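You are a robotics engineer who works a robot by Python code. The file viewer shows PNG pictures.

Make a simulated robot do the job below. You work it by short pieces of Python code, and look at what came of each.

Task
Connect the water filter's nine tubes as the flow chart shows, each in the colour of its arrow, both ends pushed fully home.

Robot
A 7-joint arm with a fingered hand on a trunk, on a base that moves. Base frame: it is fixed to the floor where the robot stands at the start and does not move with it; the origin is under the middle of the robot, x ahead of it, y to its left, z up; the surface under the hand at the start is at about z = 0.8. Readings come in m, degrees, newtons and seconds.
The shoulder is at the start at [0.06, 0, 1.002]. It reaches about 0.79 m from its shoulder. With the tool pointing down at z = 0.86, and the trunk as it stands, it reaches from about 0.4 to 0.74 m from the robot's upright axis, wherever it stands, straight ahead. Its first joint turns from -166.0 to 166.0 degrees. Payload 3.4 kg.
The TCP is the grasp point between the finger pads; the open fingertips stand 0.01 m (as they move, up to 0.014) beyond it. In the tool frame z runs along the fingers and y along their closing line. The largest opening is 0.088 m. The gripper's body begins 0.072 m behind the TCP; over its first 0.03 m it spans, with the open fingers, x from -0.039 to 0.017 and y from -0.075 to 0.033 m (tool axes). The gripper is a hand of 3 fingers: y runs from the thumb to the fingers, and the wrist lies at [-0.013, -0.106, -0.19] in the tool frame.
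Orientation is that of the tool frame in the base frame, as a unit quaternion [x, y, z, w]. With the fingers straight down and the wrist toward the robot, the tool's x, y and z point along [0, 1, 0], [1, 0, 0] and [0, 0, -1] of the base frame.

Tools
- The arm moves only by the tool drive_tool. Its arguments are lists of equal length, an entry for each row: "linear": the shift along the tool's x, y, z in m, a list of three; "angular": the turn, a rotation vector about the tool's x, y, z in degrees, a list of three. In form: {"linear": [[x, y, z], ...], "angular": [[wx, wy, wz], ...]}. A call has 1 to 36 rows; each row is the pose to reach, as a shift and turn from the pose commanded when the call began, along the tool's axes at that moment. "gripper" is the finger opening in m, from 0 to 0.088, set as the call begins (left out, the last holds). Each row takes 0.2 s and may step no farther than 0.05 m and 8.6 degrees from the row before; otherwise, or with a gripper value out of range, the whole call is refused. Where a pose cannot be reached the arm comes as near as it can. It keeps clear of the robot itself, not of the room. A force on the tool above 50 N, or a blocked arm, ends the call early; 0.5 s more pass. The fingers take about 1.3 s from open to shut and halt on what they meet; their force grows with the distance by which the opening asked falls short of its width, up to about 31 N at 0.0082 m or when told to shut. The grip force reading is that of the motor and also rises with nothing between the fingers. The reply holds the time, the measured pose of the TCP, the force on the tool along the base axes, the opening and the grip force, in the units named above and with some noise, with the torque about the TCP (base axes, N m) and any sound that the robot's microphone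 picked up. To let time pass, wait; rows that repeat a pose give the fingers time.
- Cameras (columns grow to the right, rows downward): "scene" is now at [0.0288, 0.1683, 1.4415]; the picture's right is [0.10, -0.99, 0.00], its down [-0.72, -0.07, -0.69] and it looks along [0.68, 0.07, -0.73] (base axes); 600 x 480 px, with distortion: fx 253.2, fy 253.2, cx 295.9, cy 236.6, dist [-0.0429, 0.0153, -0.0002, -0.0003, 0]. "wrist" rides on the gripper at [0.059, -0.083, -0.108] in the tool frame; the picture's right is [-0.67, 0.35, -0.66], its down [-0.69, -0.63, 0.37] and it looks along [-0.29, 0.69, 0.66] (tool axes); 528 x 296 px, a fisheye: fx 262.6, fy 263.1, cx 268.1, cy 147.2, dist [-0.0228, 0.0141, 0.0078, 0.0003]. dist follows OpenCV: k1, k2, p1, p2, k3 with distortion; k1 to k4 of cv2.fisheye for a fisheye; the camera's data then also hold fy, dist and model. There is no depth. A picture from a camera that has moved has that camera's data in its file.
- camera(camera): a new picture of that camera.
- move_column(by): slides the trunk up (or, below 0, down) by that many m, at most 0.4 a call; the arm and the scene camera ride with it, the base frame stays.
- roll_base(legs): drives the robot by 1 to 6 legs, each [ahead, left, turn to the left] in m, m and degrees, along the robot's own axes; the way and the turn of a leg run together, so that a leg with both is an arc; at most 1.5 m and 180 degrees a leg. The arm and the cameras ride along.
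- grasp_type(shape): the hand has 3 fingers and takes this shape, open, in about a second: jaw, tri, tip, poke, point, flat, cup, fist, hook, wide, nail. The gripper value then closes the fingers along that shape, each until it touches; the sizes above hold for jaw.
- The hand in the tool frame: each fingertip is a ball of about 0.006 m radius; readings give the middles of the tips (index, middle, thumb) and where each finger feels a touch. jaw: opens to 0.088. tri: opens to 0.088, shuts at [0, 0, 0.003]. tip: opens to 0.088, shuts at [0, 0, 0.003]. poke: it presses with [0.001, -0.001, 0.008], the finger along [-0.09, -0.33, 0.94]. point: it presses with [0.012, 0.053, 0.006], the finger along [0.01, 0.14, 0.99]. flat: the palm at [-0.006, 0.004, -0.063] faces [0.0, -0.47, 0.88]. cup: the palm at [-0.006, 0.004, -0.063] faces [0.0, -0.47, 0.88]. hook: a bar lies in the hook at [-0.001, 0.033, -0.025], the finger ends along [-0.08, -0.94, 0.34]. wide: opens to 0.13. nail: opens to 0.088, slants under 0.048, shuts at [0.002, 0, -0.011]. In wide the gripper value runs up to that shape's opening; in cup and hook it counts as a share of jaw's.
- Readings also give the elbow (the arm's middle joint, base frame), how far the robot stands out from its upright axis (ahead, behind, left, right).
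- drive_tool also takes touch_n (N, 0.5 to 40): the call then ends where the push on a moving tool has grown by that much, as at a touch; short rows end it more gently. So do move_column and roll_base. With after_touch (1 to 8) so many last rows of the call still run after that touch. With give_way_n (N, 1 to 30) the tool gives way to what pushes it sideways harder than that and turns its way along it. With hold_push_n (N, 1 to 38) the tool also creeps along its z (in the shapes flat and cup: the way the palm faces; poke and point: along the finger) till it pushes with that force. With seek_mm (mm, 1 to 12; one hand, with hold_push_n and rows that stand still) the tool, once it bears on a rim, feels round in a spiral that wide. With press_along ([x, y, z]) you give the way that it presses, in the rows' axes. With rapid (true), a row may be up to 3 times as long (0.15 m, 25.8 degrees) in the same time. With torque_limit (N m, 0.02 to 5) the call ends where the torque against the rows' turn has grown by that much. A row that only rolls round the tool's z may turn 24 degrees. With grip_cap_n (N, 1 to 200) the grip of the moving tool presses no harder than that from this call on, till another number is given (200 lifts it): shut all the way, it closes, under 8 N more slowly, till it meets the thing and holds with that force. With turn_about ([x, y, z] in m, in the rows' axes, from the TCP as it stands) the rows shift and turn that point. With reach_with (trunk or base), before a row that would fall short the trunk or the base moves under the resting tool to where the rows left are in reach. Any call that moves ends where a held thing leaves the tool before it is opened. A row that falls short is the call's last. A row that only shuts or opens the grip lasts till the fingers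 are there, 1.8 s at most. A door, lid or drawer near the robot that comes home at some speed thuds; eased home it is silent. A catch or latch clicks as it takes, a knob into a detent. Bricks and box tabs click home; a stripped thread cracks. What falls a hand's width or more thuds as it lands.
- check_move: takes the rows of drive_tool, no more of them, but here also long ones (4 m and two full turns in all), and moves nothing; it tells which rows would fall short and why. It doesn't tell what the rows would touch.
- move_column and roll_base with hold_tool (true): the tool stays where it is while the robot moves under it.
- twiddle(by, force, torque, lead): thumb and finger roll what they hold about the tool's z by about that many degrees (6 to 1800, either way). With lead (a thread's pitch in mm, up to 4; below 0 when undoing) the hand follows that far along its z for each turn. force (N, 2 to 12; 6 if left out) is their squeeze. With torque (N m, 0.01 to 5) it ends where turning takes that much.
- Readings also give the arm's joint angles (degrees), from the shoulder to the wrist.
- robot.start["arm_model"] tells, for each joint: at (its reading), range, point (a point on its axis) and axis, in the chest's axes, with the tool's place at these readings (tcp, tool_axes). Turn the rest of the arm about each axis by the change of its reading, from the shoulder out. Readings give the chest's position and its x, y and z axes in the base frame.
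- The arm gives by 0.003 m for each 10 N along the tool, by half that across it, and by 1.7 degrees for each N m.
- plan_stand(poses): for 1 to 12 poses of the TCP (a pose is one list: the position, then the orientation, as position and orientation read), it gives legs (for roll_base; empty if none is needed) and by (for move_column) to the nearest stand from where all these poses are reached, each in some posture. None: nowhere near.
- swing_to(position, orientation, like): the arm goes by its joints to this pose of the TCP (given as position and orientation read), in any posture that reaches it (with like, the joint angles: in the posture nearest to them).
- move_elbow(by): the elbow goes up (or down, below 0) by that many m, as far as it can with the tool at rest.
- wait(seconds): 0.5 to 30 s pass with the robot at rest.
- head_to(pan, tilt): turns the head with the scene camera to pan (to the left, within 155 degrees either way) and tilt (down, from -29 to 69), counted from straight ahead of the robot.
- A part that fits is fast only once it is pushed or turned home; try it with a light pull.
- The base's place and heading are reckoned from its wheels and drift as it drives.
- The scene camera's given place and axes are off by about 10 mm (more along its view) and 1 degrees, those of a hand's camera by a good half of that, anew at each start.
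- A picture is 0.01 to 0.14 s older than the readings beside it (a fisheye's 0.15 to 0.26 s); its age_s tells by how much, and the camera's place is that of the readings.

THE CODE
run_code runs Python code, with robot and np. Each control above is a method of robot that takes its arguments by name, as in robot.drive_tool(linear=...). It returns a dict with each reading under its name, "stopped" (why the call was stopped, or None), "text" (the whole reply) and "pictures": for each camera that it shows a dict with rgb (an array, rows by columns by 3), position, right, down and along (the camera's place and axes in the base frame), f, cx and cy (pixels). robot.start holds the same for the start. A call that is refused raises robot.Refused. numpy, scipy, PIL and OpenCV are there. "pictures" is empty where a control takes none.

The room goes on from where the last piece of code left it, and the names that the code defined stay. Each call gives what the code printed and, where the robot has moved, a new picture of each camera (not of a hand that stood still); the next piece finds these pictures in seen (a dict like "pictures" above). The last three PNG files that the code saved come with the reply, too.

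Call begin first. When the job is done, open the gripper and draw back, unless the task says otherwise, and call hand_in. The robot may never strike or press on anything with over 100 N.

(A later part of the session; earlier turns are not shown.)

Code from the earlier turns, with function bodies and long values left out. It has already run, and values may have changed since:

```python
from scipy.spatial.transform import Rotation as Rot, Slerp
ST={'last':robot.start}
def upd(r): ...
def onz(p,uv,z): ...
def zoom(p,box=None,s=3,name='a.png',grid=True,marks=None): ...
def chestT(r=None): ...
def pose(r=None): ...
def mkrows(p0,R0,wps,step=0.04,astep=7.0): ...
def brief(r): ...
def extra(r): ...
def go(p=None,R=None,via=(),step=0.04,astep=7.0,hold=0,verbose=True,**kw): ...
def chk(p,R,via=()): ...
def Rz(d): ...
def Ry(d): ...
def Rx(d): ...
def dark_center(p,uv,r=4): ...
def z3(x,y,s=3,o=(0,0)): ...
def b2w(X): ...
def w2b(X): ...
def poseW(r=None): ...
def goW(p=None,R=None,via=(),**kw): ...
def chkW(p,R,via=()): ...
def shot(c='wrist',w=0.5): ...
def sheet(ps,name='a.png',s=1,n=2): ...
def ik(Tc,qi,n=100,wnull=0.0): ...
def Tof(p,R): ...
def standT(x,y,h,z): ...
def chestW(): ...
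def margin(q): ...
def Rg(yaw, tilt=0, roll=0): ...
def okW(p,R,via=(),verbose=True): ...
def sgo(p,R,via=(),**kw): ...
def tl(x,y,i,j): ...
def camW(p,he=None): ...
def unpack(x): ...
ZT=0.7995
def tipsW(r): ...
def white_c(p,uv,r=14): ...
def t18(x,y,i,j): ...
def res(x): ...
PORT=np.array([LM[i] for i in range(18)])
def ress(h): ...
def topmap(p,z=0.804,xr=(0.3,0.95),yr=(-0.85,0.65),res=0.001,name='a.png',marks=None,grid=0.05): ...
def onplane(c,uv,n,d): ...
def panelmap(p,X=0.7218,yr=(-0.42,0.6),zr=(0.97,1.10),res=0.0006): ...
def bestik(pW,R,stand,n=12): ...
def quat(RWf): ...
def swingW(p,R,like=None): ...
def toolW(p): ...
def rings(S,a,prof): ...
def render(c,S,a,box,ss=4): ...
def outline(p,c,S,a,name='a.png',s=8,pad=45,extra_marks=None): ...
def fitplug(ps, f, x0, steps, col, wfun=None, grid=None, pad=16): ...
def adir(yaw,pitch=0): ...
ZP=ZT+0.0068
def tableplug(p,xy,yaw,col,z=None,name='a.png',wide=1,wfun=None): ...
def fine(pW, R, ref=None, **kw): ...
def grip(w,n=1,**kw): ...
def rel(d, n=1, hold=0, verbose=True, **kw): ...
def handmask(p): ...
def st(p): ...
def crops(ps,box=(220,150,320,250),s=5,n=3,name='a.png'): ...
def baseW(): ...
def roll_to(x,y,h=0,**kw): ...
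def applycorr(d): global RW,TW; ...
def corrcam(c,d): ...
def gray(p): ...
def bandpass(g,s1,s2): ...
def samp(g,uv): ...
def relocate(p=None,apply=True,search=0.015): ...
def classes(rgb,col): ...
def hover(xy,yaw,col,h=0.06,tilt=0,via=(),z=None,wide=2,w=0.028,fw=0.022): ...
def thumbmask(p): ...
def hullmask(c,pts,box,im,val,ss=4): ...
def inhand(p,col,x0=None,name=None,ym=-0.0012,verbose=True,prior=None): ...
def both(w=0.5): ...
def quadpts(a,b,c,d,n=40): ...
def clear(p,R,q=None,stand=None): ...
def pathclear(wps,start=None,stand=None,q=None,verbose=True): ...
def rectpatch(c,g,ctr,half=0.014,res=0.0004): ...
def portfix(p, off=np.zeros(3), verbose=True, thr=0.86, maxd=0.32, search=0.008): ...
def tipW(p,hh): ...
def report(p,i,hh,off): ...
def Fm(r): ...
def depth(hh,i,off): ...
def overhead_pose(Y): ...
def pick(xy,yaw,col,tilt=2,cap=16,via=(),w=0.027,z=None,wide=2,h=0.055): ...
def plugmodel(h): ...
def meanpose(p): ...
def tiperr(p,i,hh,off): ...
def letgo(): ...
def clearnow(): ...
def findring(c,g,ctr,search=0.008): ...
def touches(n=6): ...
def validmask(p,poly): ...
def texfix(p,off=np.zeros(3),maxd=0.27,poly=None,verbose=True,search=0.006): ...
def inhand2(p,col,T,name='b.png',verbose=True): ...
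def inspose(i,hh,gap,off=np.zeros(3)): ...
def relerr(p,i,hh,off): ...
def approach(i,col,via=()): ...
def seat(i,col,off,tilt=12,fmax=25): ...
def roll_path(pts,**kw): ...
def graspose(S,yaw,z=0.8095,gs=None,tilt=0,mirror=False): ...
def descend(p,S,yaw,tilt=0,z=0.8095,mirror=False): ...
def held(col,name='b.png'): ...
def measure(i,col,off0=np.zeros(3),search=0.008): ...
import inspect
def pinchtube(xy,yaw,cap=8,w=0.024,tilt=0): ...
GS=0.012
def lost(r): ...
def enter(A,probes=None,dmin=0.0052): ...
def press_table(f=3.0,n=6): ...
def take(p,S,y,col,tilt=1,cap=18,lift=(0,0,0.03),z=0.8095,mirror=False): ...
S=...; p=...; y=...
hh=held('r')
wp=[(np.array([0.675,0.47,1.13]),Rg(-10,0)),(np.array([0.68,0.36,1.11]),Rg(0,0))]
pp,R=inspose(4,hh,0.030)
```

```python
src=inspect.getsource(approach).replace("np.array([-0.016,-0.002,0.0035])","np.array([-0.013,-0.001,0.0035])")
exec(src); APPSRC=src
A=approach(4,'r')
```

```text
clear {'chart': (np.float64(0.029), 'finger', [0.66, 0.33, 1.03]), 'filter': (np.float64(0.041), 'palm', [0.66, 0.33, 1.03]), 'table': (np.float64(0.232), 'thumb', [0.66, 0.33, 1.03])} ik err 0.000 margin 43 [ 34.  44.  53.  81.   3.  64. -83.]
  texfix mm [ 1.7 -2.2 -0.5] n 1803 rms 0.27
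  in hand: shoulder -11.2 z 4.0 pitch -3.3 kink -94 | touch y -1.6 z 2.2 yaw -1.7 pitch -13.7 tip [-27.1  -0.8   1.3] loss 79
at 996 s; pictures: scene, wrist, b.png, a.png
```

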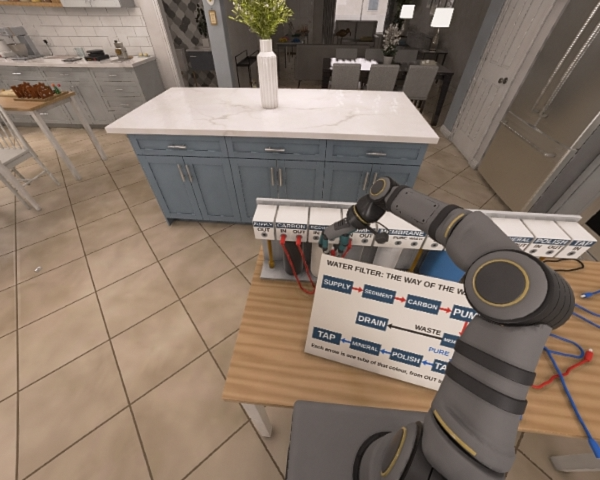

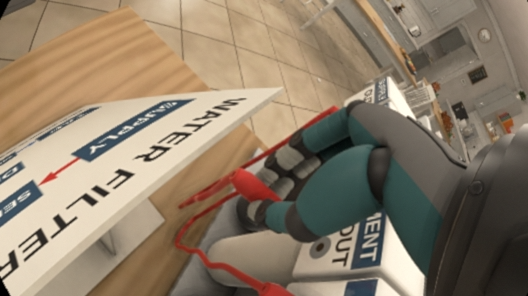

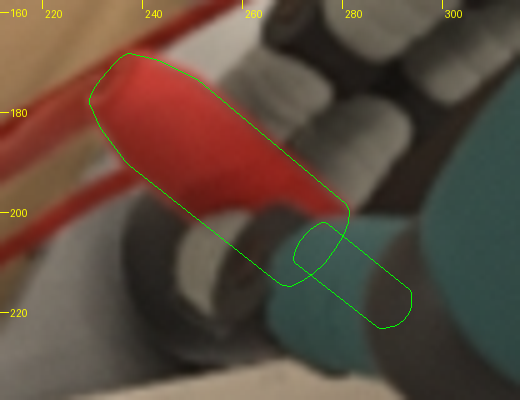

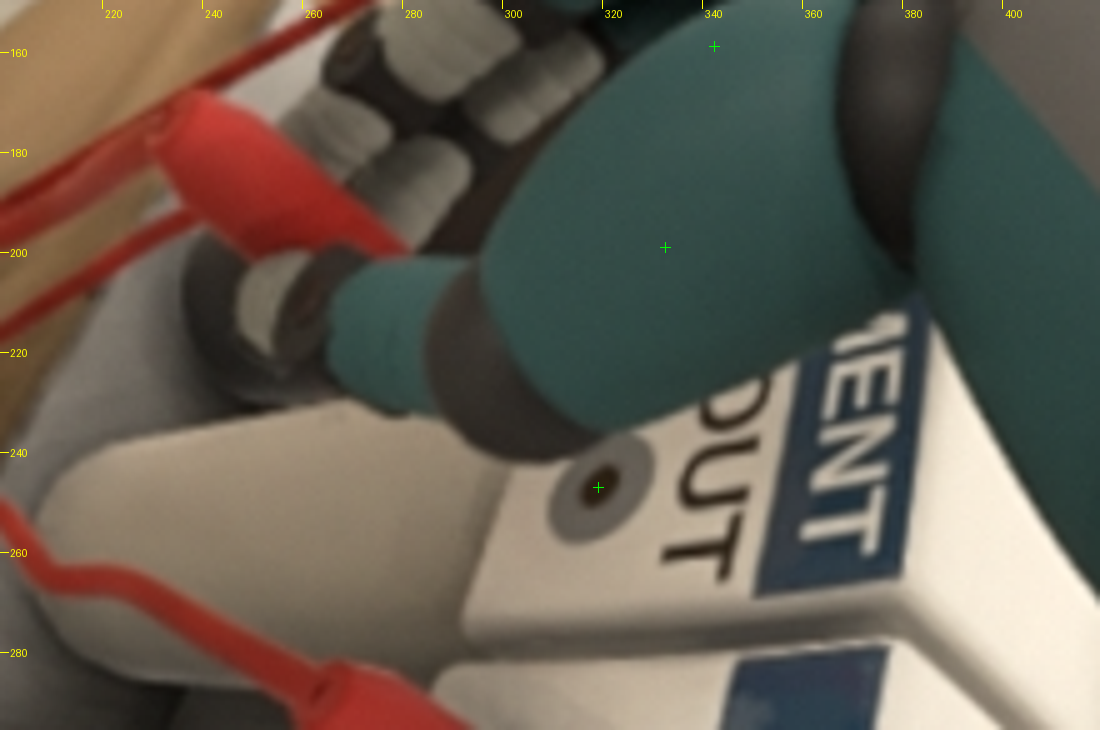

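```python
B0=np.array([1.7,-1.1])
PROBES=[tuple((B0+np.array(d))/1000) for d in [(0,0),(1.4,-1.8),(-1.6,1.6),(1.8,1.5),(-2,-1.5),(2.8,-3.6),(-3,3.4)]]
ok=enter(A); print(ok)
```

```text
probe [ 1.7 -1.1] tip-port [ 7.2  3.  -0.1] [-0.8 -0.7  0.6] touch w 0.0083
    7.2 [-1.8 -0.1  0.1] ;    7.3 [-3.8  0.6  0.1] ;    9.8 [-5.3  0.3  0.8] ;    9.7 [-7.5 -0.8 -0.5] ;
  final tip-port [9.4 3.1 1. ] w 0.0086
True
at 1005 s; pictures: scene, wrist, c.png
```

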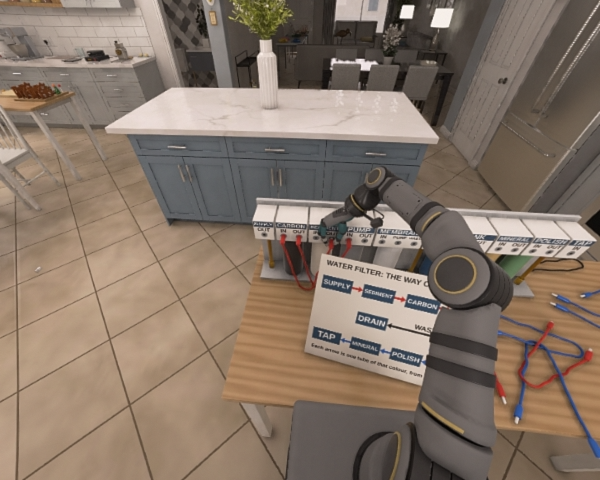

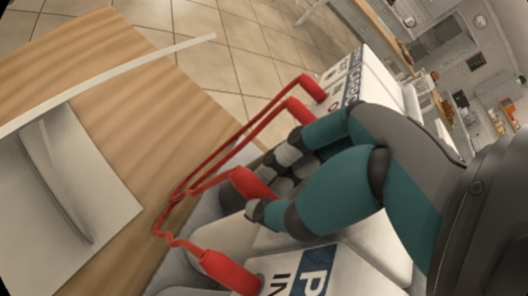

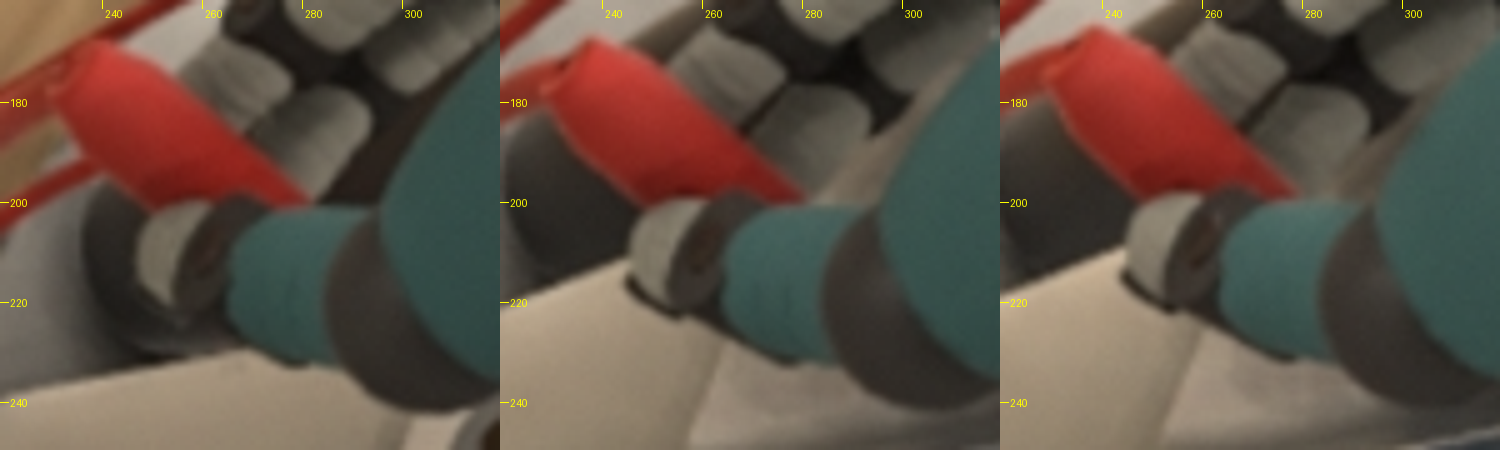

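```python
def tiltmore(deg=6):
    # lean the hand away from the panel about the grip line
    p0,R0=poseW(); R1=R0@Rot.from_rotvec([0,np.radians(1),0]).as_matrix()
    sgn=1 if (R1[:,2]-R0[:,2])[0]>0 else -1
    n=3
    r=upd(robot.drive_tool(linear=[[0,0,0]]*(n+2),angular=[[0,sgn*deg*min(k+1,n)/n,0] for k in range(n+2)],turn_about=[0,0,0.003]))
    print('  tilted F',Fm(r).round(1),'w %.4f'%r['width'],depth(A['hh'],A['i'],A['off']).round(1))
tiltmore(5)
for k in range(4):
    r=rel([0.0012,0,0],1,hold=2,verbose=False); F=Fm(r); print(depth(A['hh'],4,A['off']).round(1),F.round(1),r['width'])
    if F[0]<-7.5: break
```

```text
tilted F [-2.9  0.4 -0.7] w 0.0088 [11.4  3.   2.3]
[12.1  2.5  1.4] [-4.9 -1.2 -1. ] 0.0077
[11.8  2.6  1.8] [-6.5 -0.2 -0.4] 0.0077
[12.3  2.9  2.1] [-8.  -0.7 -0.7] 0.0081
at 1009 s; pictures: scene, wrist
```

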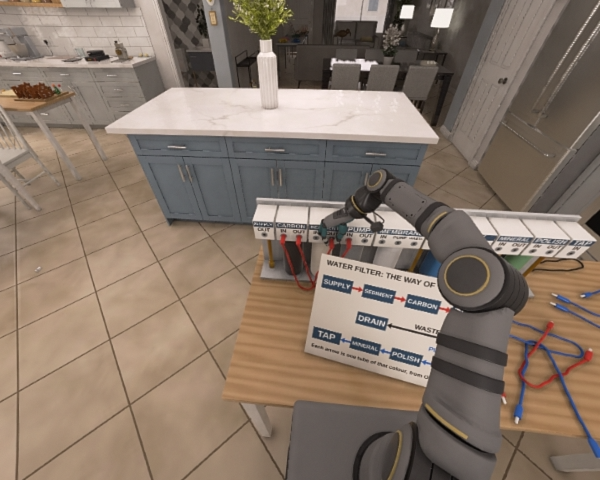

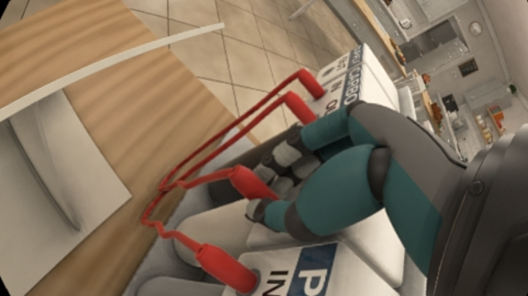

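```python
for t in (12,8,5):
    print(t,{k:(round(float(v[0]),3),v[1]) for k,v in clear(PORT[4]+[-0.060,0,0.002],Rg(0,t)).items()},{k:(round(float(v[0]),3),v[1]) for k,v in clear(PORT[4]+[-0.035,0,0.002],Rg(0,t)).items()})
letgo()
seat(4,'r',A['off'],tilt=9)
```

```text
12 {'chart': (0.017, 'finger'), 'filter': (0.046, 'tip'), 'table': (0.23, 'thumb')} {'chart': (0.032, 'camera'), 'filter': (0.021, 'tip'), 'table': (0.23, 'thumb')}
8 {'chart': (0.02, 'finger'), 'filter': (0.046, 'tip'), 'table': (0.23, 'thumb')} {'chart': (0.039, 'camera'), 'filter': (0.021, 'tip'), 'table': (0.23, 'thumb')}
5 {'chart': (0.023, 'finger'), 'filter': (0.046, 'tip'), 'table': (0.23, 'thumb')} {'chart': (0.044, 'camera'), 'filter': (0.021, 'tip'), 'table': (0.23, 'thumb')}
  tips [[0.0019, 0.0028, 0.0033], [-0.0078, -0.0032, -0.0442], [-0.0011, -0.0032, 0.0017]]
clear {'chart': (np.float64(0.025), 'finger', [0.67, 0.33, 1.02]), 'filter': (np.float64(0.017), 'tip', [0.69, 0.33, 1.02]), 'table': (np.float64(0.23), 'thumb', [0.69, 0.33, 1.02])} ik err 0.000 margin 54 [ 34.  43.  53.  82.   4.  56. -89.]
  texfix mm [ 3.  -0.8 -0.5] n 1066 rms 0.23
  to axis [ -0.9   4.2 -18.4]
  contact at [-0.045   0.0009  0.0016] touch
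-0.3:4  0.2:5  0.6:7  0.9:10  3.2:11  4.2:14  6.0:13 ['heard: snap'] 6.6:11  6.9:12  8.0:14  8.5:17  8.6:18  8.8:22  8.8:23  9.1:27  
  F [-26.8  -1.5   2.2] SNAP
at 1039 s; pictures: scene, wrist, c.png
```

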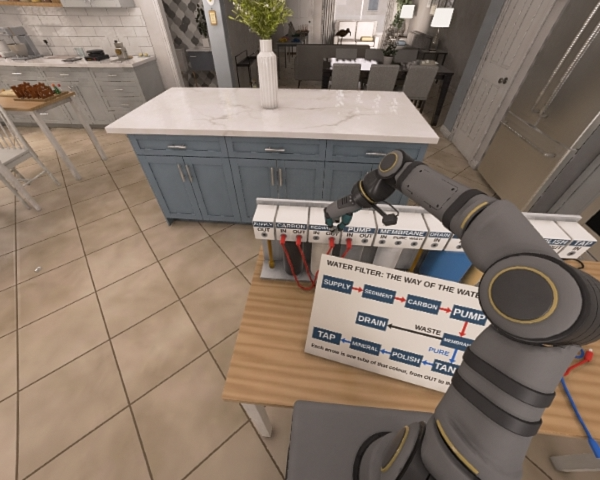

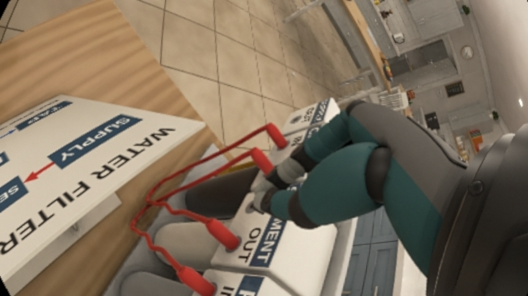

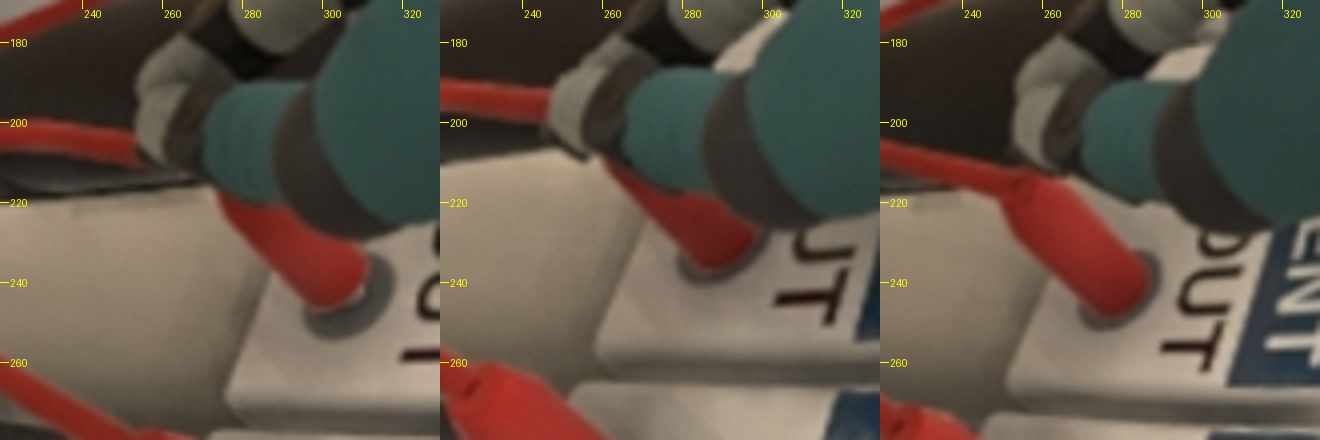

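```python
rel([-0.0,0,0.06],2,verbose=False)
upd(robot.grasp_type(shape='tri')); grip(0.024,1,grip_cap_n=18)
r=sgo(np.array([0.62,0.40,1.25]),Rg(-30,0),verbose=False)
roll_path([(0.0,0.22),(0.0,-0.30)])
r=upd(robot.head_to(pan=-8,tilt=48))
ps=relocate()
topmap(ps,z=0.804,xr=(0.25,0.95),yr=(-0.85,0.05),res=0.0008,name='a.png')
```

```text
t=1043.1 p=[0.5359 0.5513 1.1641] F=[-0.6, 0.3, 0.4] w=0.0229 ff=0.0 q=[34.2, 32.7, 56.4, 68.9, 7.6, 73.8, -81.0] stopped=None [[0.0064, 0.017, 0.0038], [-0.0071, 0.0162, 0.0031], [0.0007, -0.0163, 0.0016]] ['mean force: [0.06, -0.18, -0.17]', "joints allow a turn about the tool's z of: [190.0, -40.0]"]
base [-0.0015  0.2188  0.1058] stopped None [] w 0.0247
base [ 0.0037 -0.2864  1.0648] stopped None [] w 0.0247
relocate [-0.0002 -0.0002 -0.3431] scores [0.97 0.94 0.95 0.93 0.98 0.95 0.94 0.95 0.94 0.95 0.89 0.98]
base [ 0.0017 -0.2863  0.7216]
at 1051 s; pictures: scene, wrist, a.png
```

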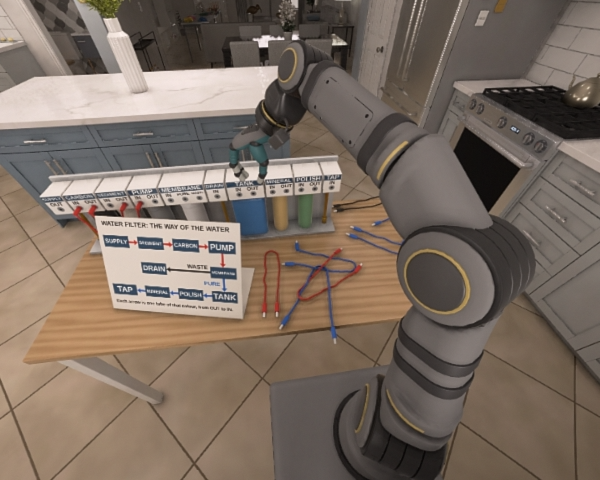

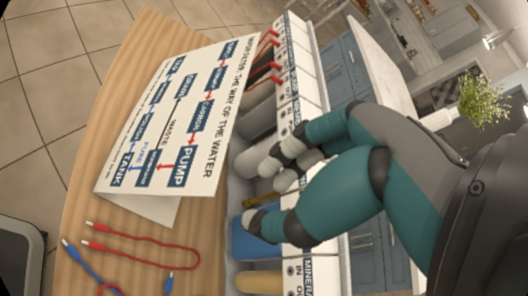

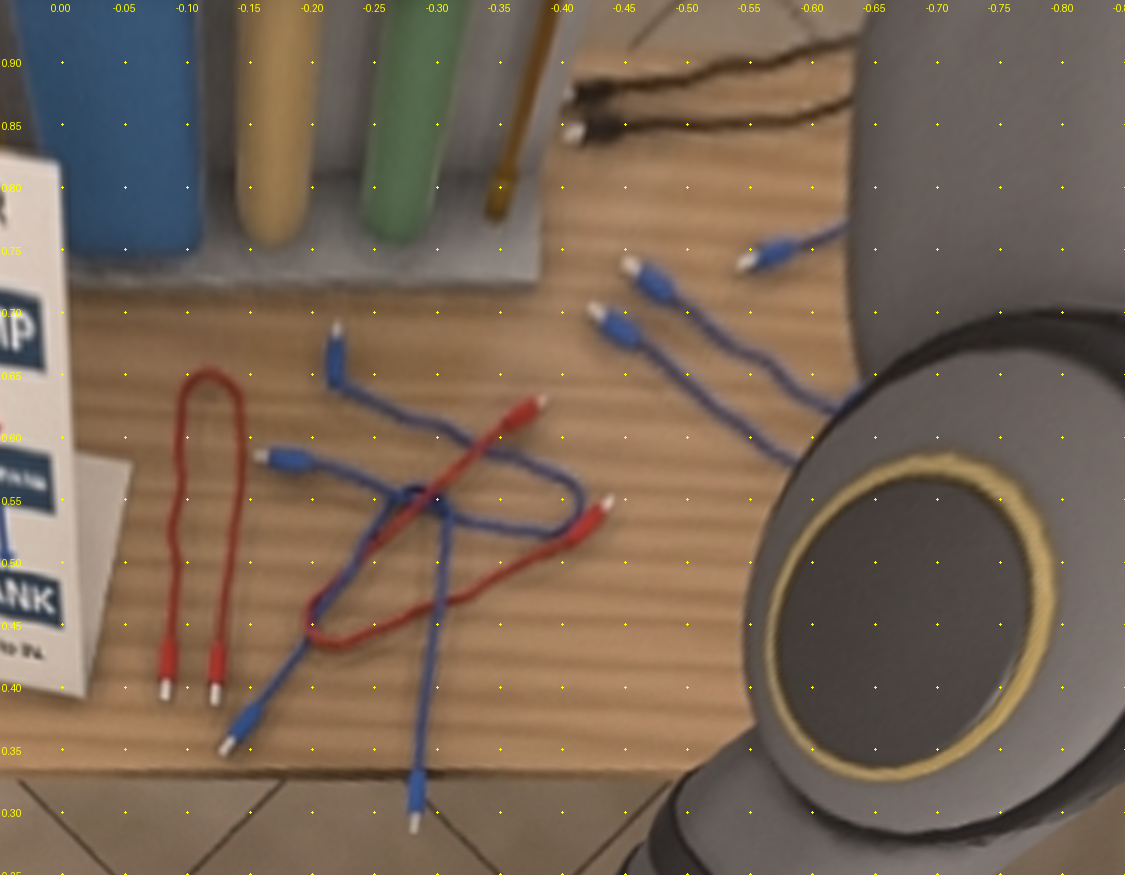

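```python
R1=Rg(-90,0); p1=np.array([0.60,-0.32,0.96])
wp=[(np.array([0.58,-0.2,1.2]),Rg(-60,0)),(p1,Rg(-90,0,0))]
pathclear(wp)
r=sgo(*wp[-1],via=wp[:-1],hold=1)
pa=shot(); topmap(pa,z=0.804,xr=(0.38,0.70),yr=(-0.48,-0.10),res=0.0004,name='a.png')
```

```text
clear {'chart': (np.float64(0.173), 'tip', [0.52, -0.14, 1.23]), 'filter': (np.float64(0.078), 'finger', [0.6, -0.32, 0.96]), 'table': (np.float64(0.165), 'thumb', [0.6, -0.32, 0.96])} ik err 0.000 margin 46 [ 20.  33.  17.  95. -14.  17.   4.]
t=1054.3 p=[ 0.6864 -0.0848  0.9609] F=[0.0, 0.8, -0.1] w=0.0248 ff=0.1 q=[19.5, 31.7, 16.1, 96.5, -12.2, 16.2, 2.7] stopped=None err mm [-3.2  2.   0.9] deg 0.3 ["joints allow a turn about the tool's z of: [110.0, -90.0]"]
at 1055 s; pictures: scene, wrist, a.png
```

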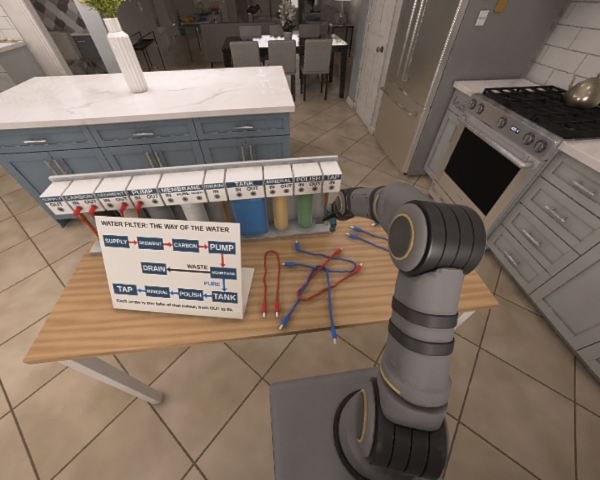

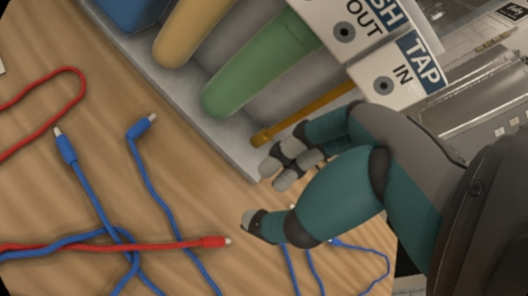

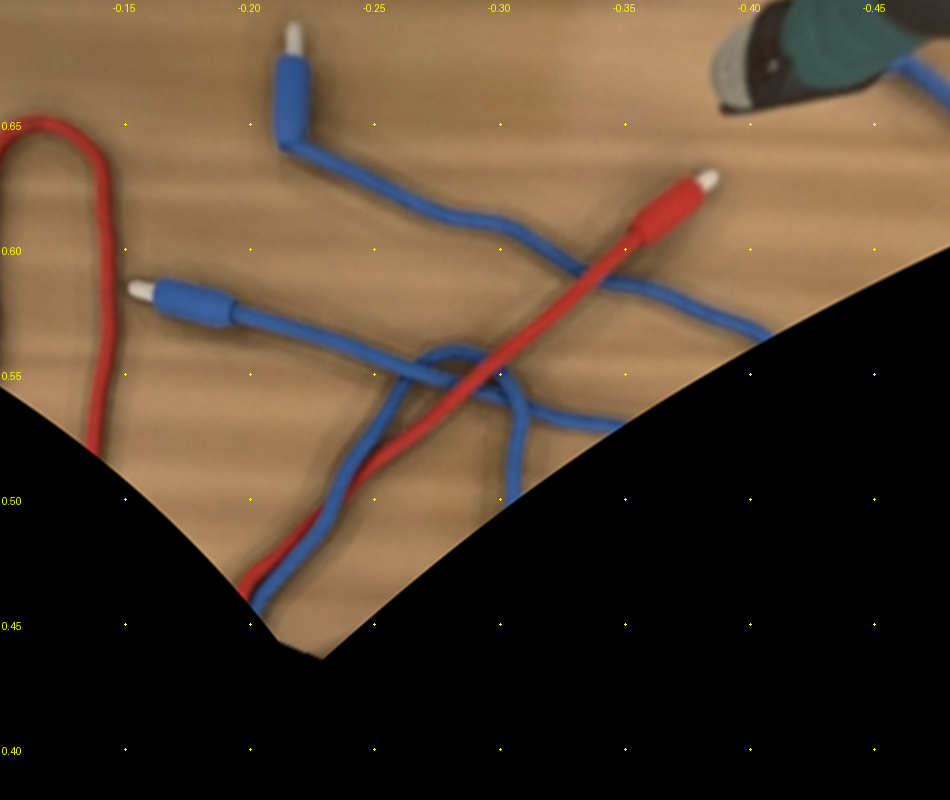

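```python
S0=np.array([0.403,-0.123,ZP])
for ty in (-180,-170,-160,-150,-140,-130):
    gp,gR=graspose(S0,-180,tilt=1); gR=Rg(ty,1)
    print(ty,{k:(round(float(v[0]),3),v[1]) for k,v in clear(gp,gR).items()}, {k:(round(float(v[0]),3),v[1]) for k,v in clear(gp+[0,0,0.05],gR).items()})
```

```text
-180 {'chart': (-0.01, 'camera'), 'filter': (0.23, 'camera'), 'table': (0.015, 'thumb')} {'chart': (-0.016, 'camera'), 'filter': (0.219, 'camera'), 'table': (0.065, 'thumb')}
-170 {'chart': (-0.025, 'camera'), 'filter': (0.245, 'camera'), 'table': (0.015, 'thumb')} {'chart': (-0.001, 'camera'), 'filter': (0.235, 'camera'), 'table': (0.065, 'thumb')}
-160 {'chart': (-0.009, 'camera'), 'filter': (0.263, 'camera'), 'table': (0.015, 'thumb')} {'chart': (0.016, 'camera'), 'filter': (0.253, 'camera'), 'table': (0.065, 'thumb')}
-150 {'chart': (0.007, 'camera'), 'filter': (0.275, 'finger'), 'table': (0.015, 'thumb')} {'chart': (0.032, 'camera'), 'filter': (0.272, 'camera'), 'table': (0.065, 'thumb')}
-140 {'chart': (0.024, 'camera'), 'filter': (0.271, 'finger'), 'table': (0.015, 'thumb')} {'chart': (0.049, 'camera'), 'filter': (0.279, 'finger'), 'table': (0.065, 'thumb')}
-130 {'chart': (0.039, 'camera'), 'filter': (0.268, 'finger'), 'table': (0.015, 'thumb')} {'chart': (0.064, 'camera'), 'filter': (0.278, 'finger'), 'table': (0.065, 'thumb')}
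at 1055 s; pictures: none, as the robot has not moved
```

```python
p,S,y=hover((0.624,-0.379),-52,'r',h=0.05,tilt=1,w=0.026,via=[(np.array([0.60,-0.36,0.92]),Rg(-60,0))])
```

```text
t=1056.9 p=[ 0.7474 -0.1403  0.8573] F=[-0.4, -0.2, -0.4] w=0.0268 ff=0.0 q=[43.6, 72.7, 46.7, 60.4, -16.6, 38.5, -58.2] stopped=None err mm [ 6.5 -1.  -2.2] deg 0.5 ["joints allow a turn about the tool's z of: [130.0, -20.0]"]
plug [ 0.6223 -0.3771  0.8063] yaw -59.6 loss 371.2
at 1057 s; pictures: scene, wrist, a.png
```

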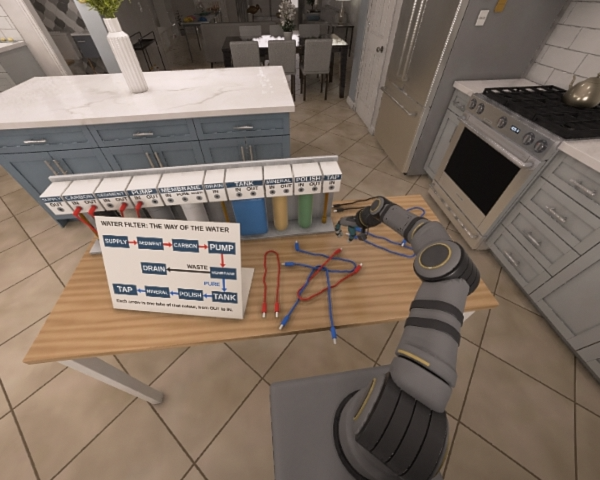

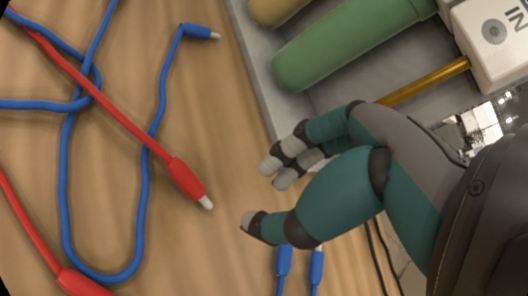

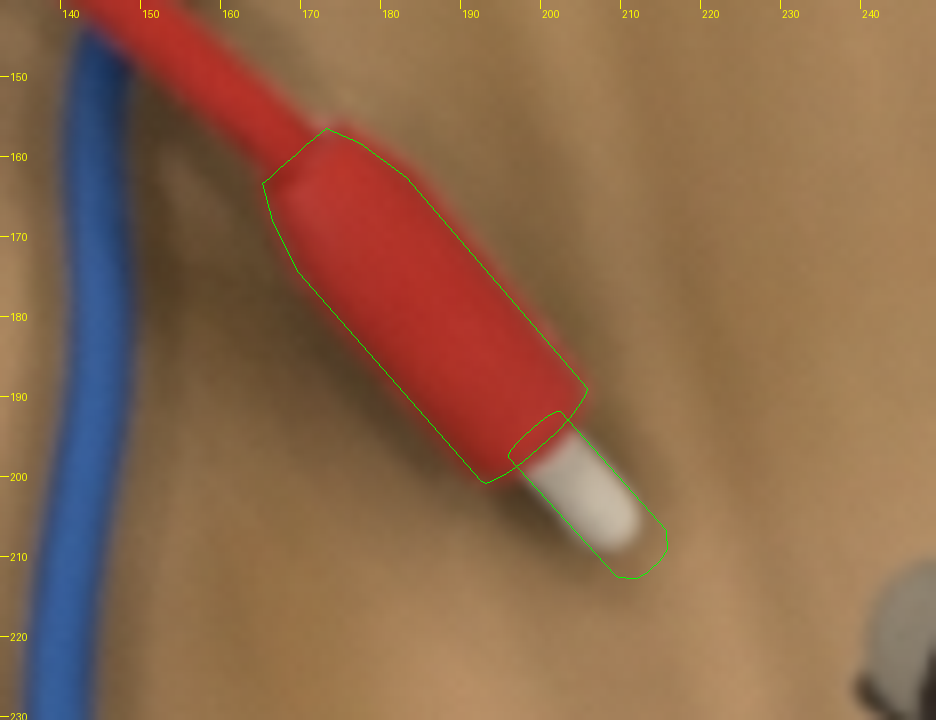

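```python
def a3(yaw,pit): return np.array([np.cos(np.radians(pit))*np.cos(np.radians(yaw)),np.cos(np.radians(pit))*np.sin(np.radians(yaw)),np.sin(np.radians(pit))])
def pitchplug(ps,xy,yaw,col,name='a.png'):
    def f(x):
        pit=min(x[3],0); z=max(ZP,ZT+0.003+0.016*np.sin(np.radians(-pit)))
        return np.array([x[0],x[1],z]),a3(x[2],pit)
    x,l=fitplug(ps,f,[xy[0],xy[1],yaw,-8],[0.002,0.002,5,6],col,grid=[(-1,0,1),(-1,0,1),(-1,0,1),(-1,0,1)],wfun=handmask,pad=16)
    S,a=f(x); outline(ps[0],camW(ps[0]),S,a,name=name); print(S,x[2:],l); return S,x[2],x[3]
S,y,pit=pitchplug([p],S[:2],-56,'r')
```

```text
[ 0.6205 -0.3759  0.808 ] [-48.3776 -20.1352] 225.1531524658203
at 1057 s; pictures: a.png
```

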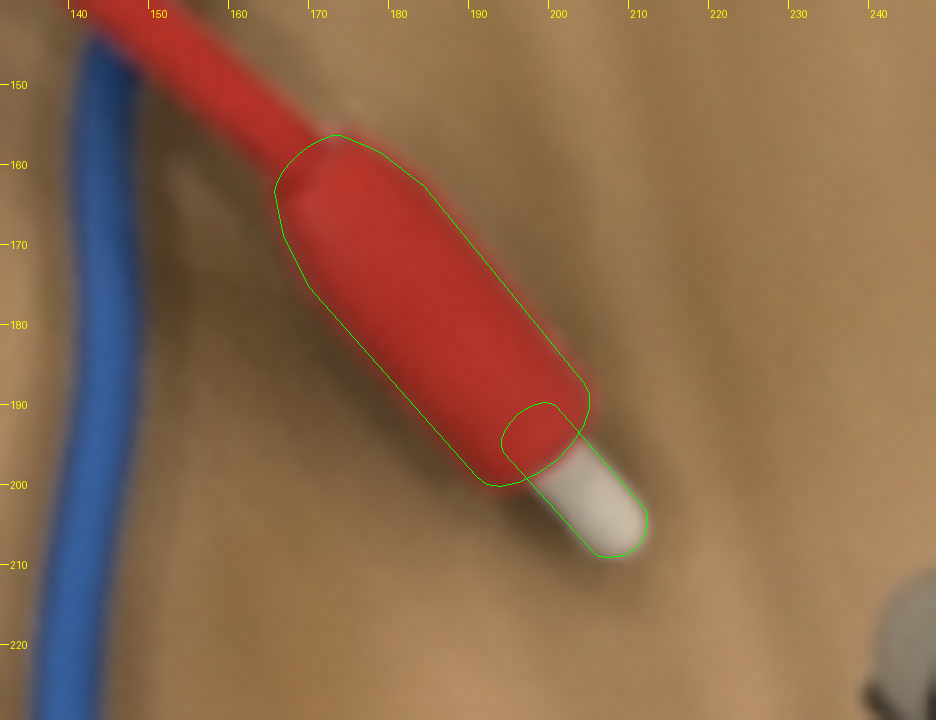

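```python
def take_pitched(p,S,y,pit,col,cap=18):
    zg=S[2]+0.012*np.sin(np.radians(-pit))+0.004
    gp,gR=graspose(S,y,tilt=pit*0.3,z=zg,gs=GS*np.cos(np.radians(pit)))
    fine(gp+[0,0,0.012],gR,p,step=0.015,hold=1,verbose=False)
    p2=shot(); e=gp-(toolW(p2)[0]*0.6+poseW(p2['r'])[0]*0.4); print('  err',(e*1000).round(1))
    rel([e[0]*0.6,e[1]*0.6,e[2]],3,hold=1,verbose=False)
    grip(0.0,3,grip_cap_n=5)
    h=held(col,name='a.png')
    pr,Rr=poseW(); goW(pr+[0,0,-0.003],Rg(y,1),step=0.003,astep=2,verbose=False)
    press_table(4,n=9)
    r=upd(robot.drive_tool(linear=[[0,0,0]]*3,angular=[[0,0,0]]*3,gripper=0.0,grip_cap_n=cap,hold_push_n=5))
    rel([0,0,0.025],3,verbose=False)
    return held(col)
hh=take_pitched(p,S,-50,-18,'r')
```

```text
err [  2.3  -0.5 -11.5]
t=1061.9 p=[ 0.7161 -0.127   0.8158] F=[-0.8, -0.9, 0.0] w=0.0081 ff=4.5 q=[44.6, 78.5, 47.9, 60.9, -15.0, 40.1, -61.9] stopped=None [[0.0077, 0.0083, 0.0046], [-0.0065, 0.0075, 0.0033], [-0.0001, -0.0129, 0.0024]] ['mean force: [0.04, -0.19, 0.06]', 'touch: [[0.0069, 0.004, 0.0053], [-0.0073, 0.0034, 0.005], [-0.0002, -0.0086, 0.0038]]', "joints allow a turn about the tool's z of: [140.0, -20.0]"]
  t=1063.0 w=0.0078 ff=4.9 tip
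  in hand: shoulder -14.0 z 8.5 pitch -3.3 kink 18 | touch y -3.1 z 4.7 yaw 1.5 pitch -1.3 tip [-29.9  -3.8   5.1] loss 17
  on table z 0.8141 Fz 4.9 [[0.0065, 0.0047, 0.005], [-0.0074, 0.003, 0.0052], [0.0007, -0.0076, 0.0043]]
  t=1068.8 w=0.0001 ff=17.8 ti
Traceback (most recent call last):
  File "code137", line 14, in <module>
    hh=take_pitched(p,S,-50,-18,'r')
  File "code137", line 13, in take_pitched
    return held(col)
  File "code83", line 9, in held
    T,_=touches(2); q=shot(); print(' ',st(q)[:28]); return inhand2(q,col,T,name=name)
                                                            ~~~~~~~^^^^^^^^^^^^^^^^^^^
  File "code74", line 3, in inhand2
    slope=np.clip((T[0,1]-T[1,1])/(T[0,0]-T[1,0]),-0.15,0.15)*0.8
                   ~^^^^^
IndexError: invalid index to scalar variable.
at 1069 s; pictures: scene, wrist, a.png
```

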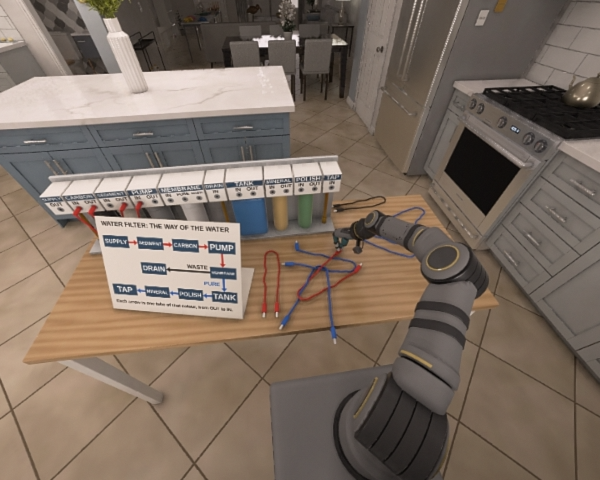

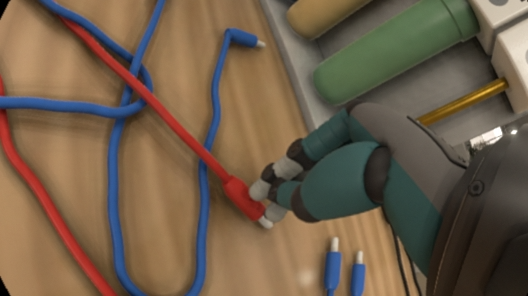

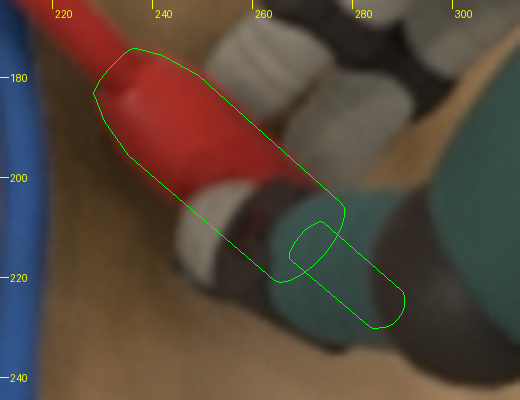

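```python
p,S,y=hover((0.622,-0.377),-52,'r',h=0.05,tilt=0,w=0.026)
S,y,pit=pitchplug([p],S[:2],y,'r')
```

```text
t=1069.8 p=[ 0.7394 -0.1345  0.8612] F=[0.8, 0.9, 0.1] w=0.0238 ff=0.1 q=[44.3, 71.4, 46.6, 63.0, -15.3, 37.8, -58.5] stopped=None err mm [1.1 3.6 1.7] deg 0.4 ["joints allow a turn about the tool's z of: [130.0, -20.0]"]
plug [ 0.6215 -0.3786  0.8063] yaw -53.5 loss 375.3
[ 0.6211 -0.3781  0.8063] [-47.6832 -11.0413] 237.24571228027344
at 1070 s; pictures: scene, wrist, a.png
```

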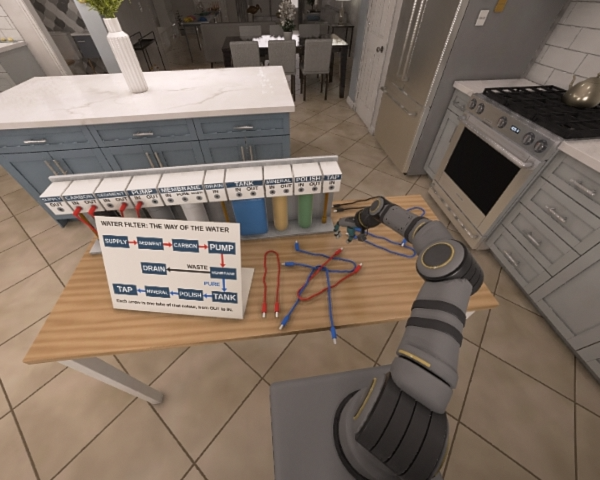

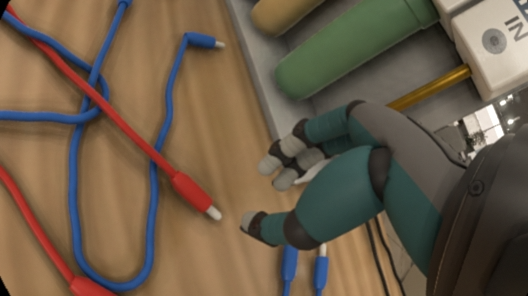

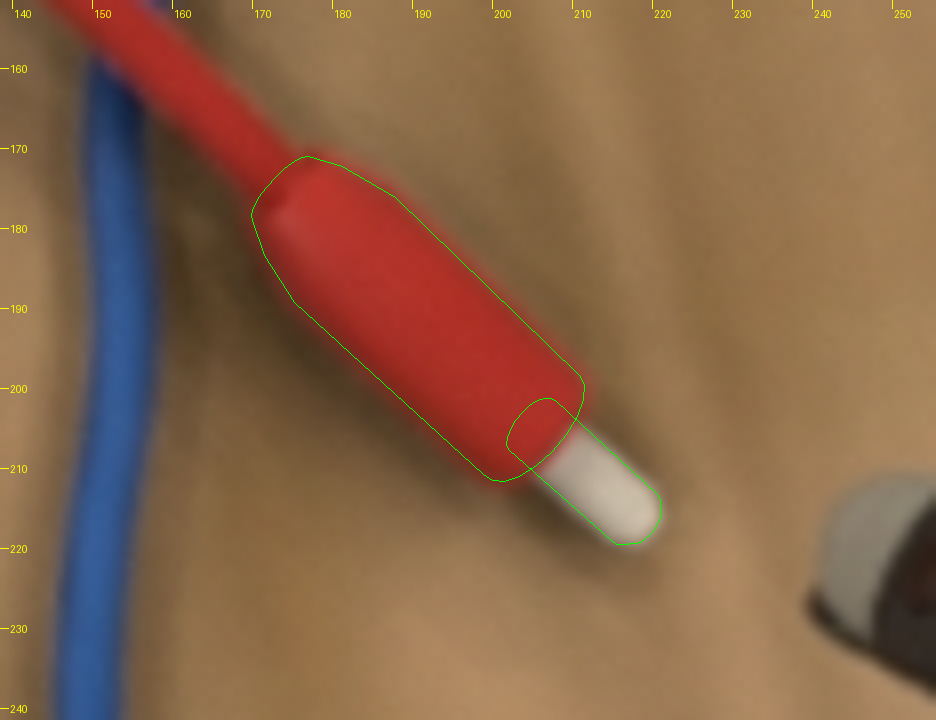

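```python
hh=take(p,S,-50,'r',tilt=-2,cap=18)
```

```text
{'chart': (0.322, 'camera'), 'filter': (0.075, 'finger'), 'table': (0.015, 'thumb')}
  lateral err [ 2.3 -0.4] h 0.0122
t=1074.0 W=[ 0.6123 -0.3684  0.8111] F=[-0.1  0.8  0.1] w=0.0247 ff=0.1 ['touch: [-, [-0.0107, 0.0173, 0.0099], -]', "stopped in row 6: the force on the tool changed by as much as was asked; the commanded pose now lies on the row's line, as far along as the tool got"]
  on table z 0.8093 Fz 2.7 [None, [-0.0106, 0.0175, 0.0102], None]
  t=1080.0 w=0.0053 ff=18.4 ti
  in hand: shoulder -12.2 z 1.7 pitch 3.9 kink -9 | touch y -2.3 z 2.9 yaw 0.5 pitch 0.0 tip [-28.2  -2.5   3.4] loss 7
at 1080 s; pictures: scene, wrist, b.png
```

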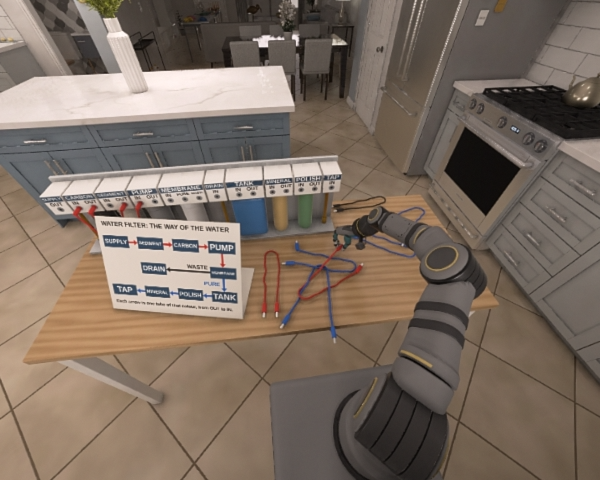

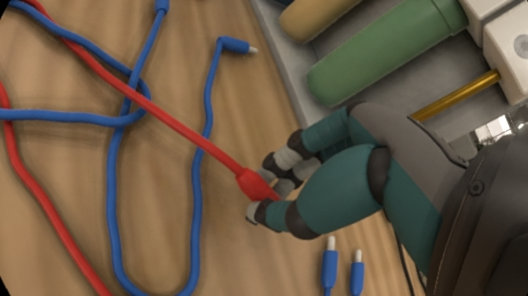

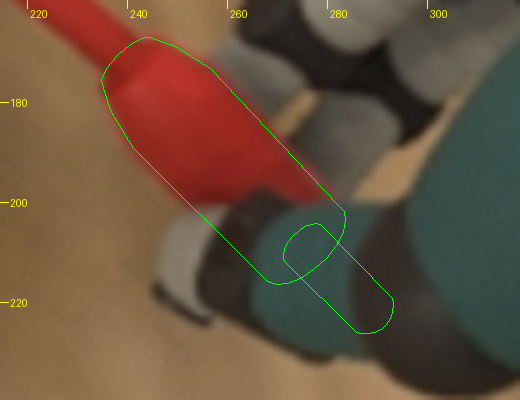

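```python
for k in range(3):
    r=upd(robot.drive_tool(linear=[[0,0,0]],angular=[[0,0,0]])); print(r['width'],r['fingertips'],r.get('touch'))
r=sgo(np.array([0.595,-0.35,0.93]),Rg(-50,0),step=0.015,hold=1,verbose=False)
hh=held('r')
ps=shot('scene'); zoom(ps,(250,200,400,360),s=6,name='a.png')
```

```text
0.0053 [[0.0071, 0.008, 0.0041], [-0.0082, 0.0085, 0.0029], [-0.0004, -0.0117, 0.0032]] [[0.0068, 0.0051, 0.0032], [-0.008, 0.005, 0.0028], [-0.0009, -0.0085, 0.0032]]
0.0053 [[0.0071, 0.008, 0.0041], [-0.0082, 0.0085, 0.0029], [-0.0004, -0.0117, 0.0032]] [[0.007, 0.0049, 0.0034], [-0.0076, 0.0055, 0.0028], [-0.0012, -0.0084, 0.0031]]
0.0053 [[0.0071, 0.008, 0.0041], [-0.0082, 0.0085, 0.0029], [-0.0004, -0.0117, 0.0032]] [[0.0072, 0.005, 0.0034], [-0.0079, 0.0054, 0.0026], [-0.0017, -0.0091, 0.0033]]
  t=1085.1 w=0.0049 ff=18.5 ti
  in hand: shoulder -13.6 z 1.1 pitch -10.0 kink -31 | touch y -2.2 z 3.0 yaw 1.0 pitch -3.2 tip [-29.4  -2.7  -2. ] loss 7
at 1088 s; pictures: scene, wrist, b.png, a.png
```

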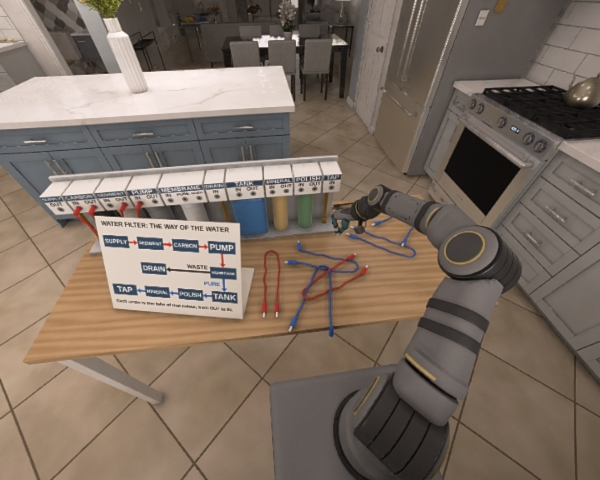

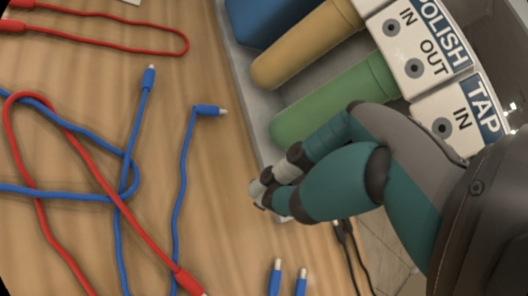

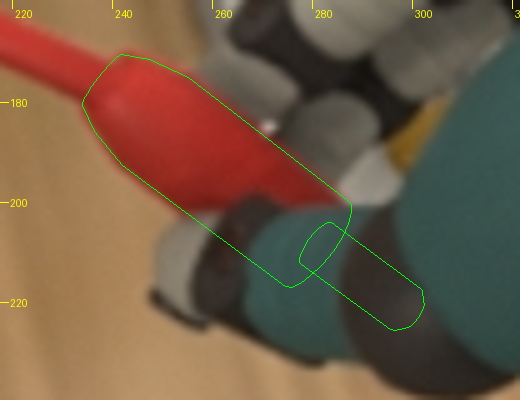

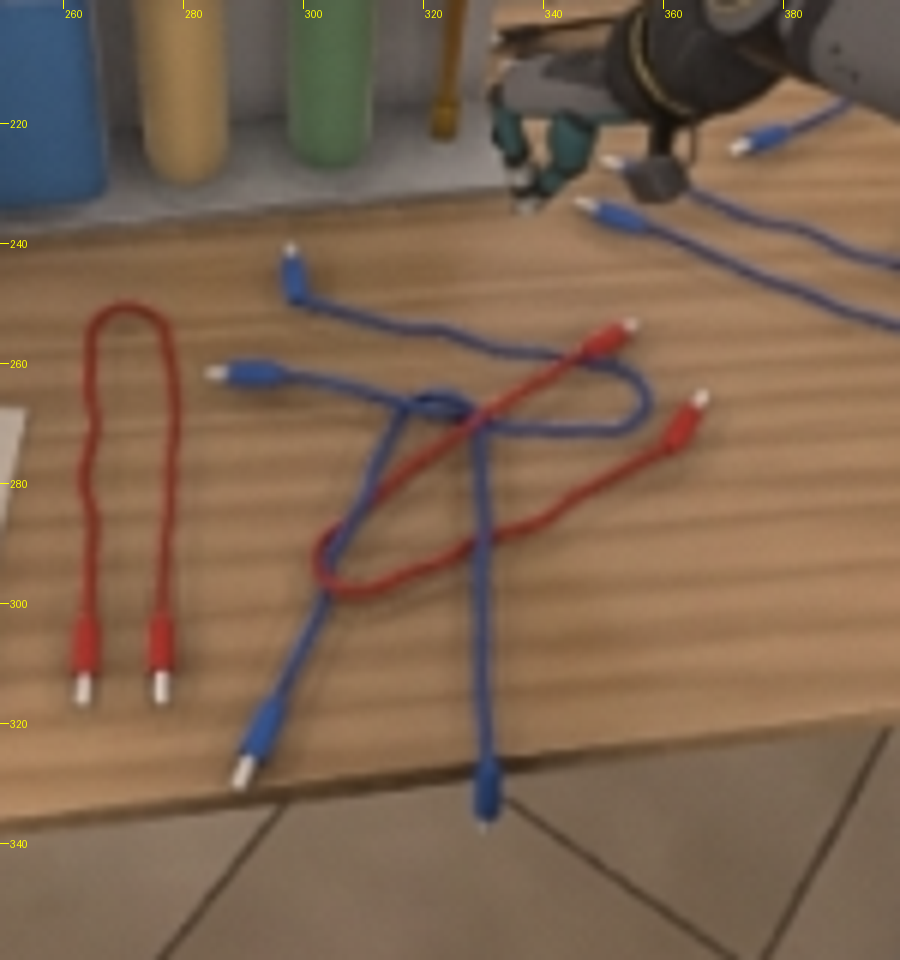

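```python
S0=onz(camW(ps),np.array([[353.0,254.0],[346.5,258.0],[365.0,267.5],[360.5,274]]),0.808); print(S0)
grip(0.026,1)
p,S,y=hover(S0[0][:2],-58,'r',h=0.05,tilt=0,w=0.026)
S,y,pit=pitchplug([p],S[:2],y,'r')
```

```text
[[ 0.5933 -0.4199  0.808 ]
 [ 0.5781 -0.3912  0.808 ]
 [ 0.5282 -0.4455  0.808 ]
 [ 0.5035 -0.4216  0.808 ]]
t=1091.3 p=[ 0.6944 -0.1171  0.9311] F=[-0.5, 0.2, 0.1] w=0.0248 ff=0.0 q=[49.8, 55.9, 49.9, 80.4, -11.9, 36.6, -53.9] stopped=None [[0.0071, 0.0188, 0.0033], [-0.0069, 0.0187, 0.0028], [-0.0002, -0.0192, 0.0029]] ['mean force: [-0.01, -0.23, 0.03]', "joints allow a turn about the tool's z of: [150.0, -50.0]"]
t=1093.1 p=[ 0.7285 -0.1879  0.8604] F=[-0.2, 0.0, -0.2] w=0.0252 ff=0.1 q=[52.5, 67.1, 45.5, 72.2, -12.6, 32.8, -58.7] stopped=None err mm [3.  1.2 0.9] deg 0.4 ["joints allow a turn about the tool's z of: [140.0, -30.0]"]
plug [ 0.5904 -0.4203  0.8063] yaw -63.4 loss 347.5
[ 0.5899 -0.4194  0.8064] [-55.9484 -14.1415] 236.30490112304688
at 1094 s; pictures: scene, wrist, a.png
```

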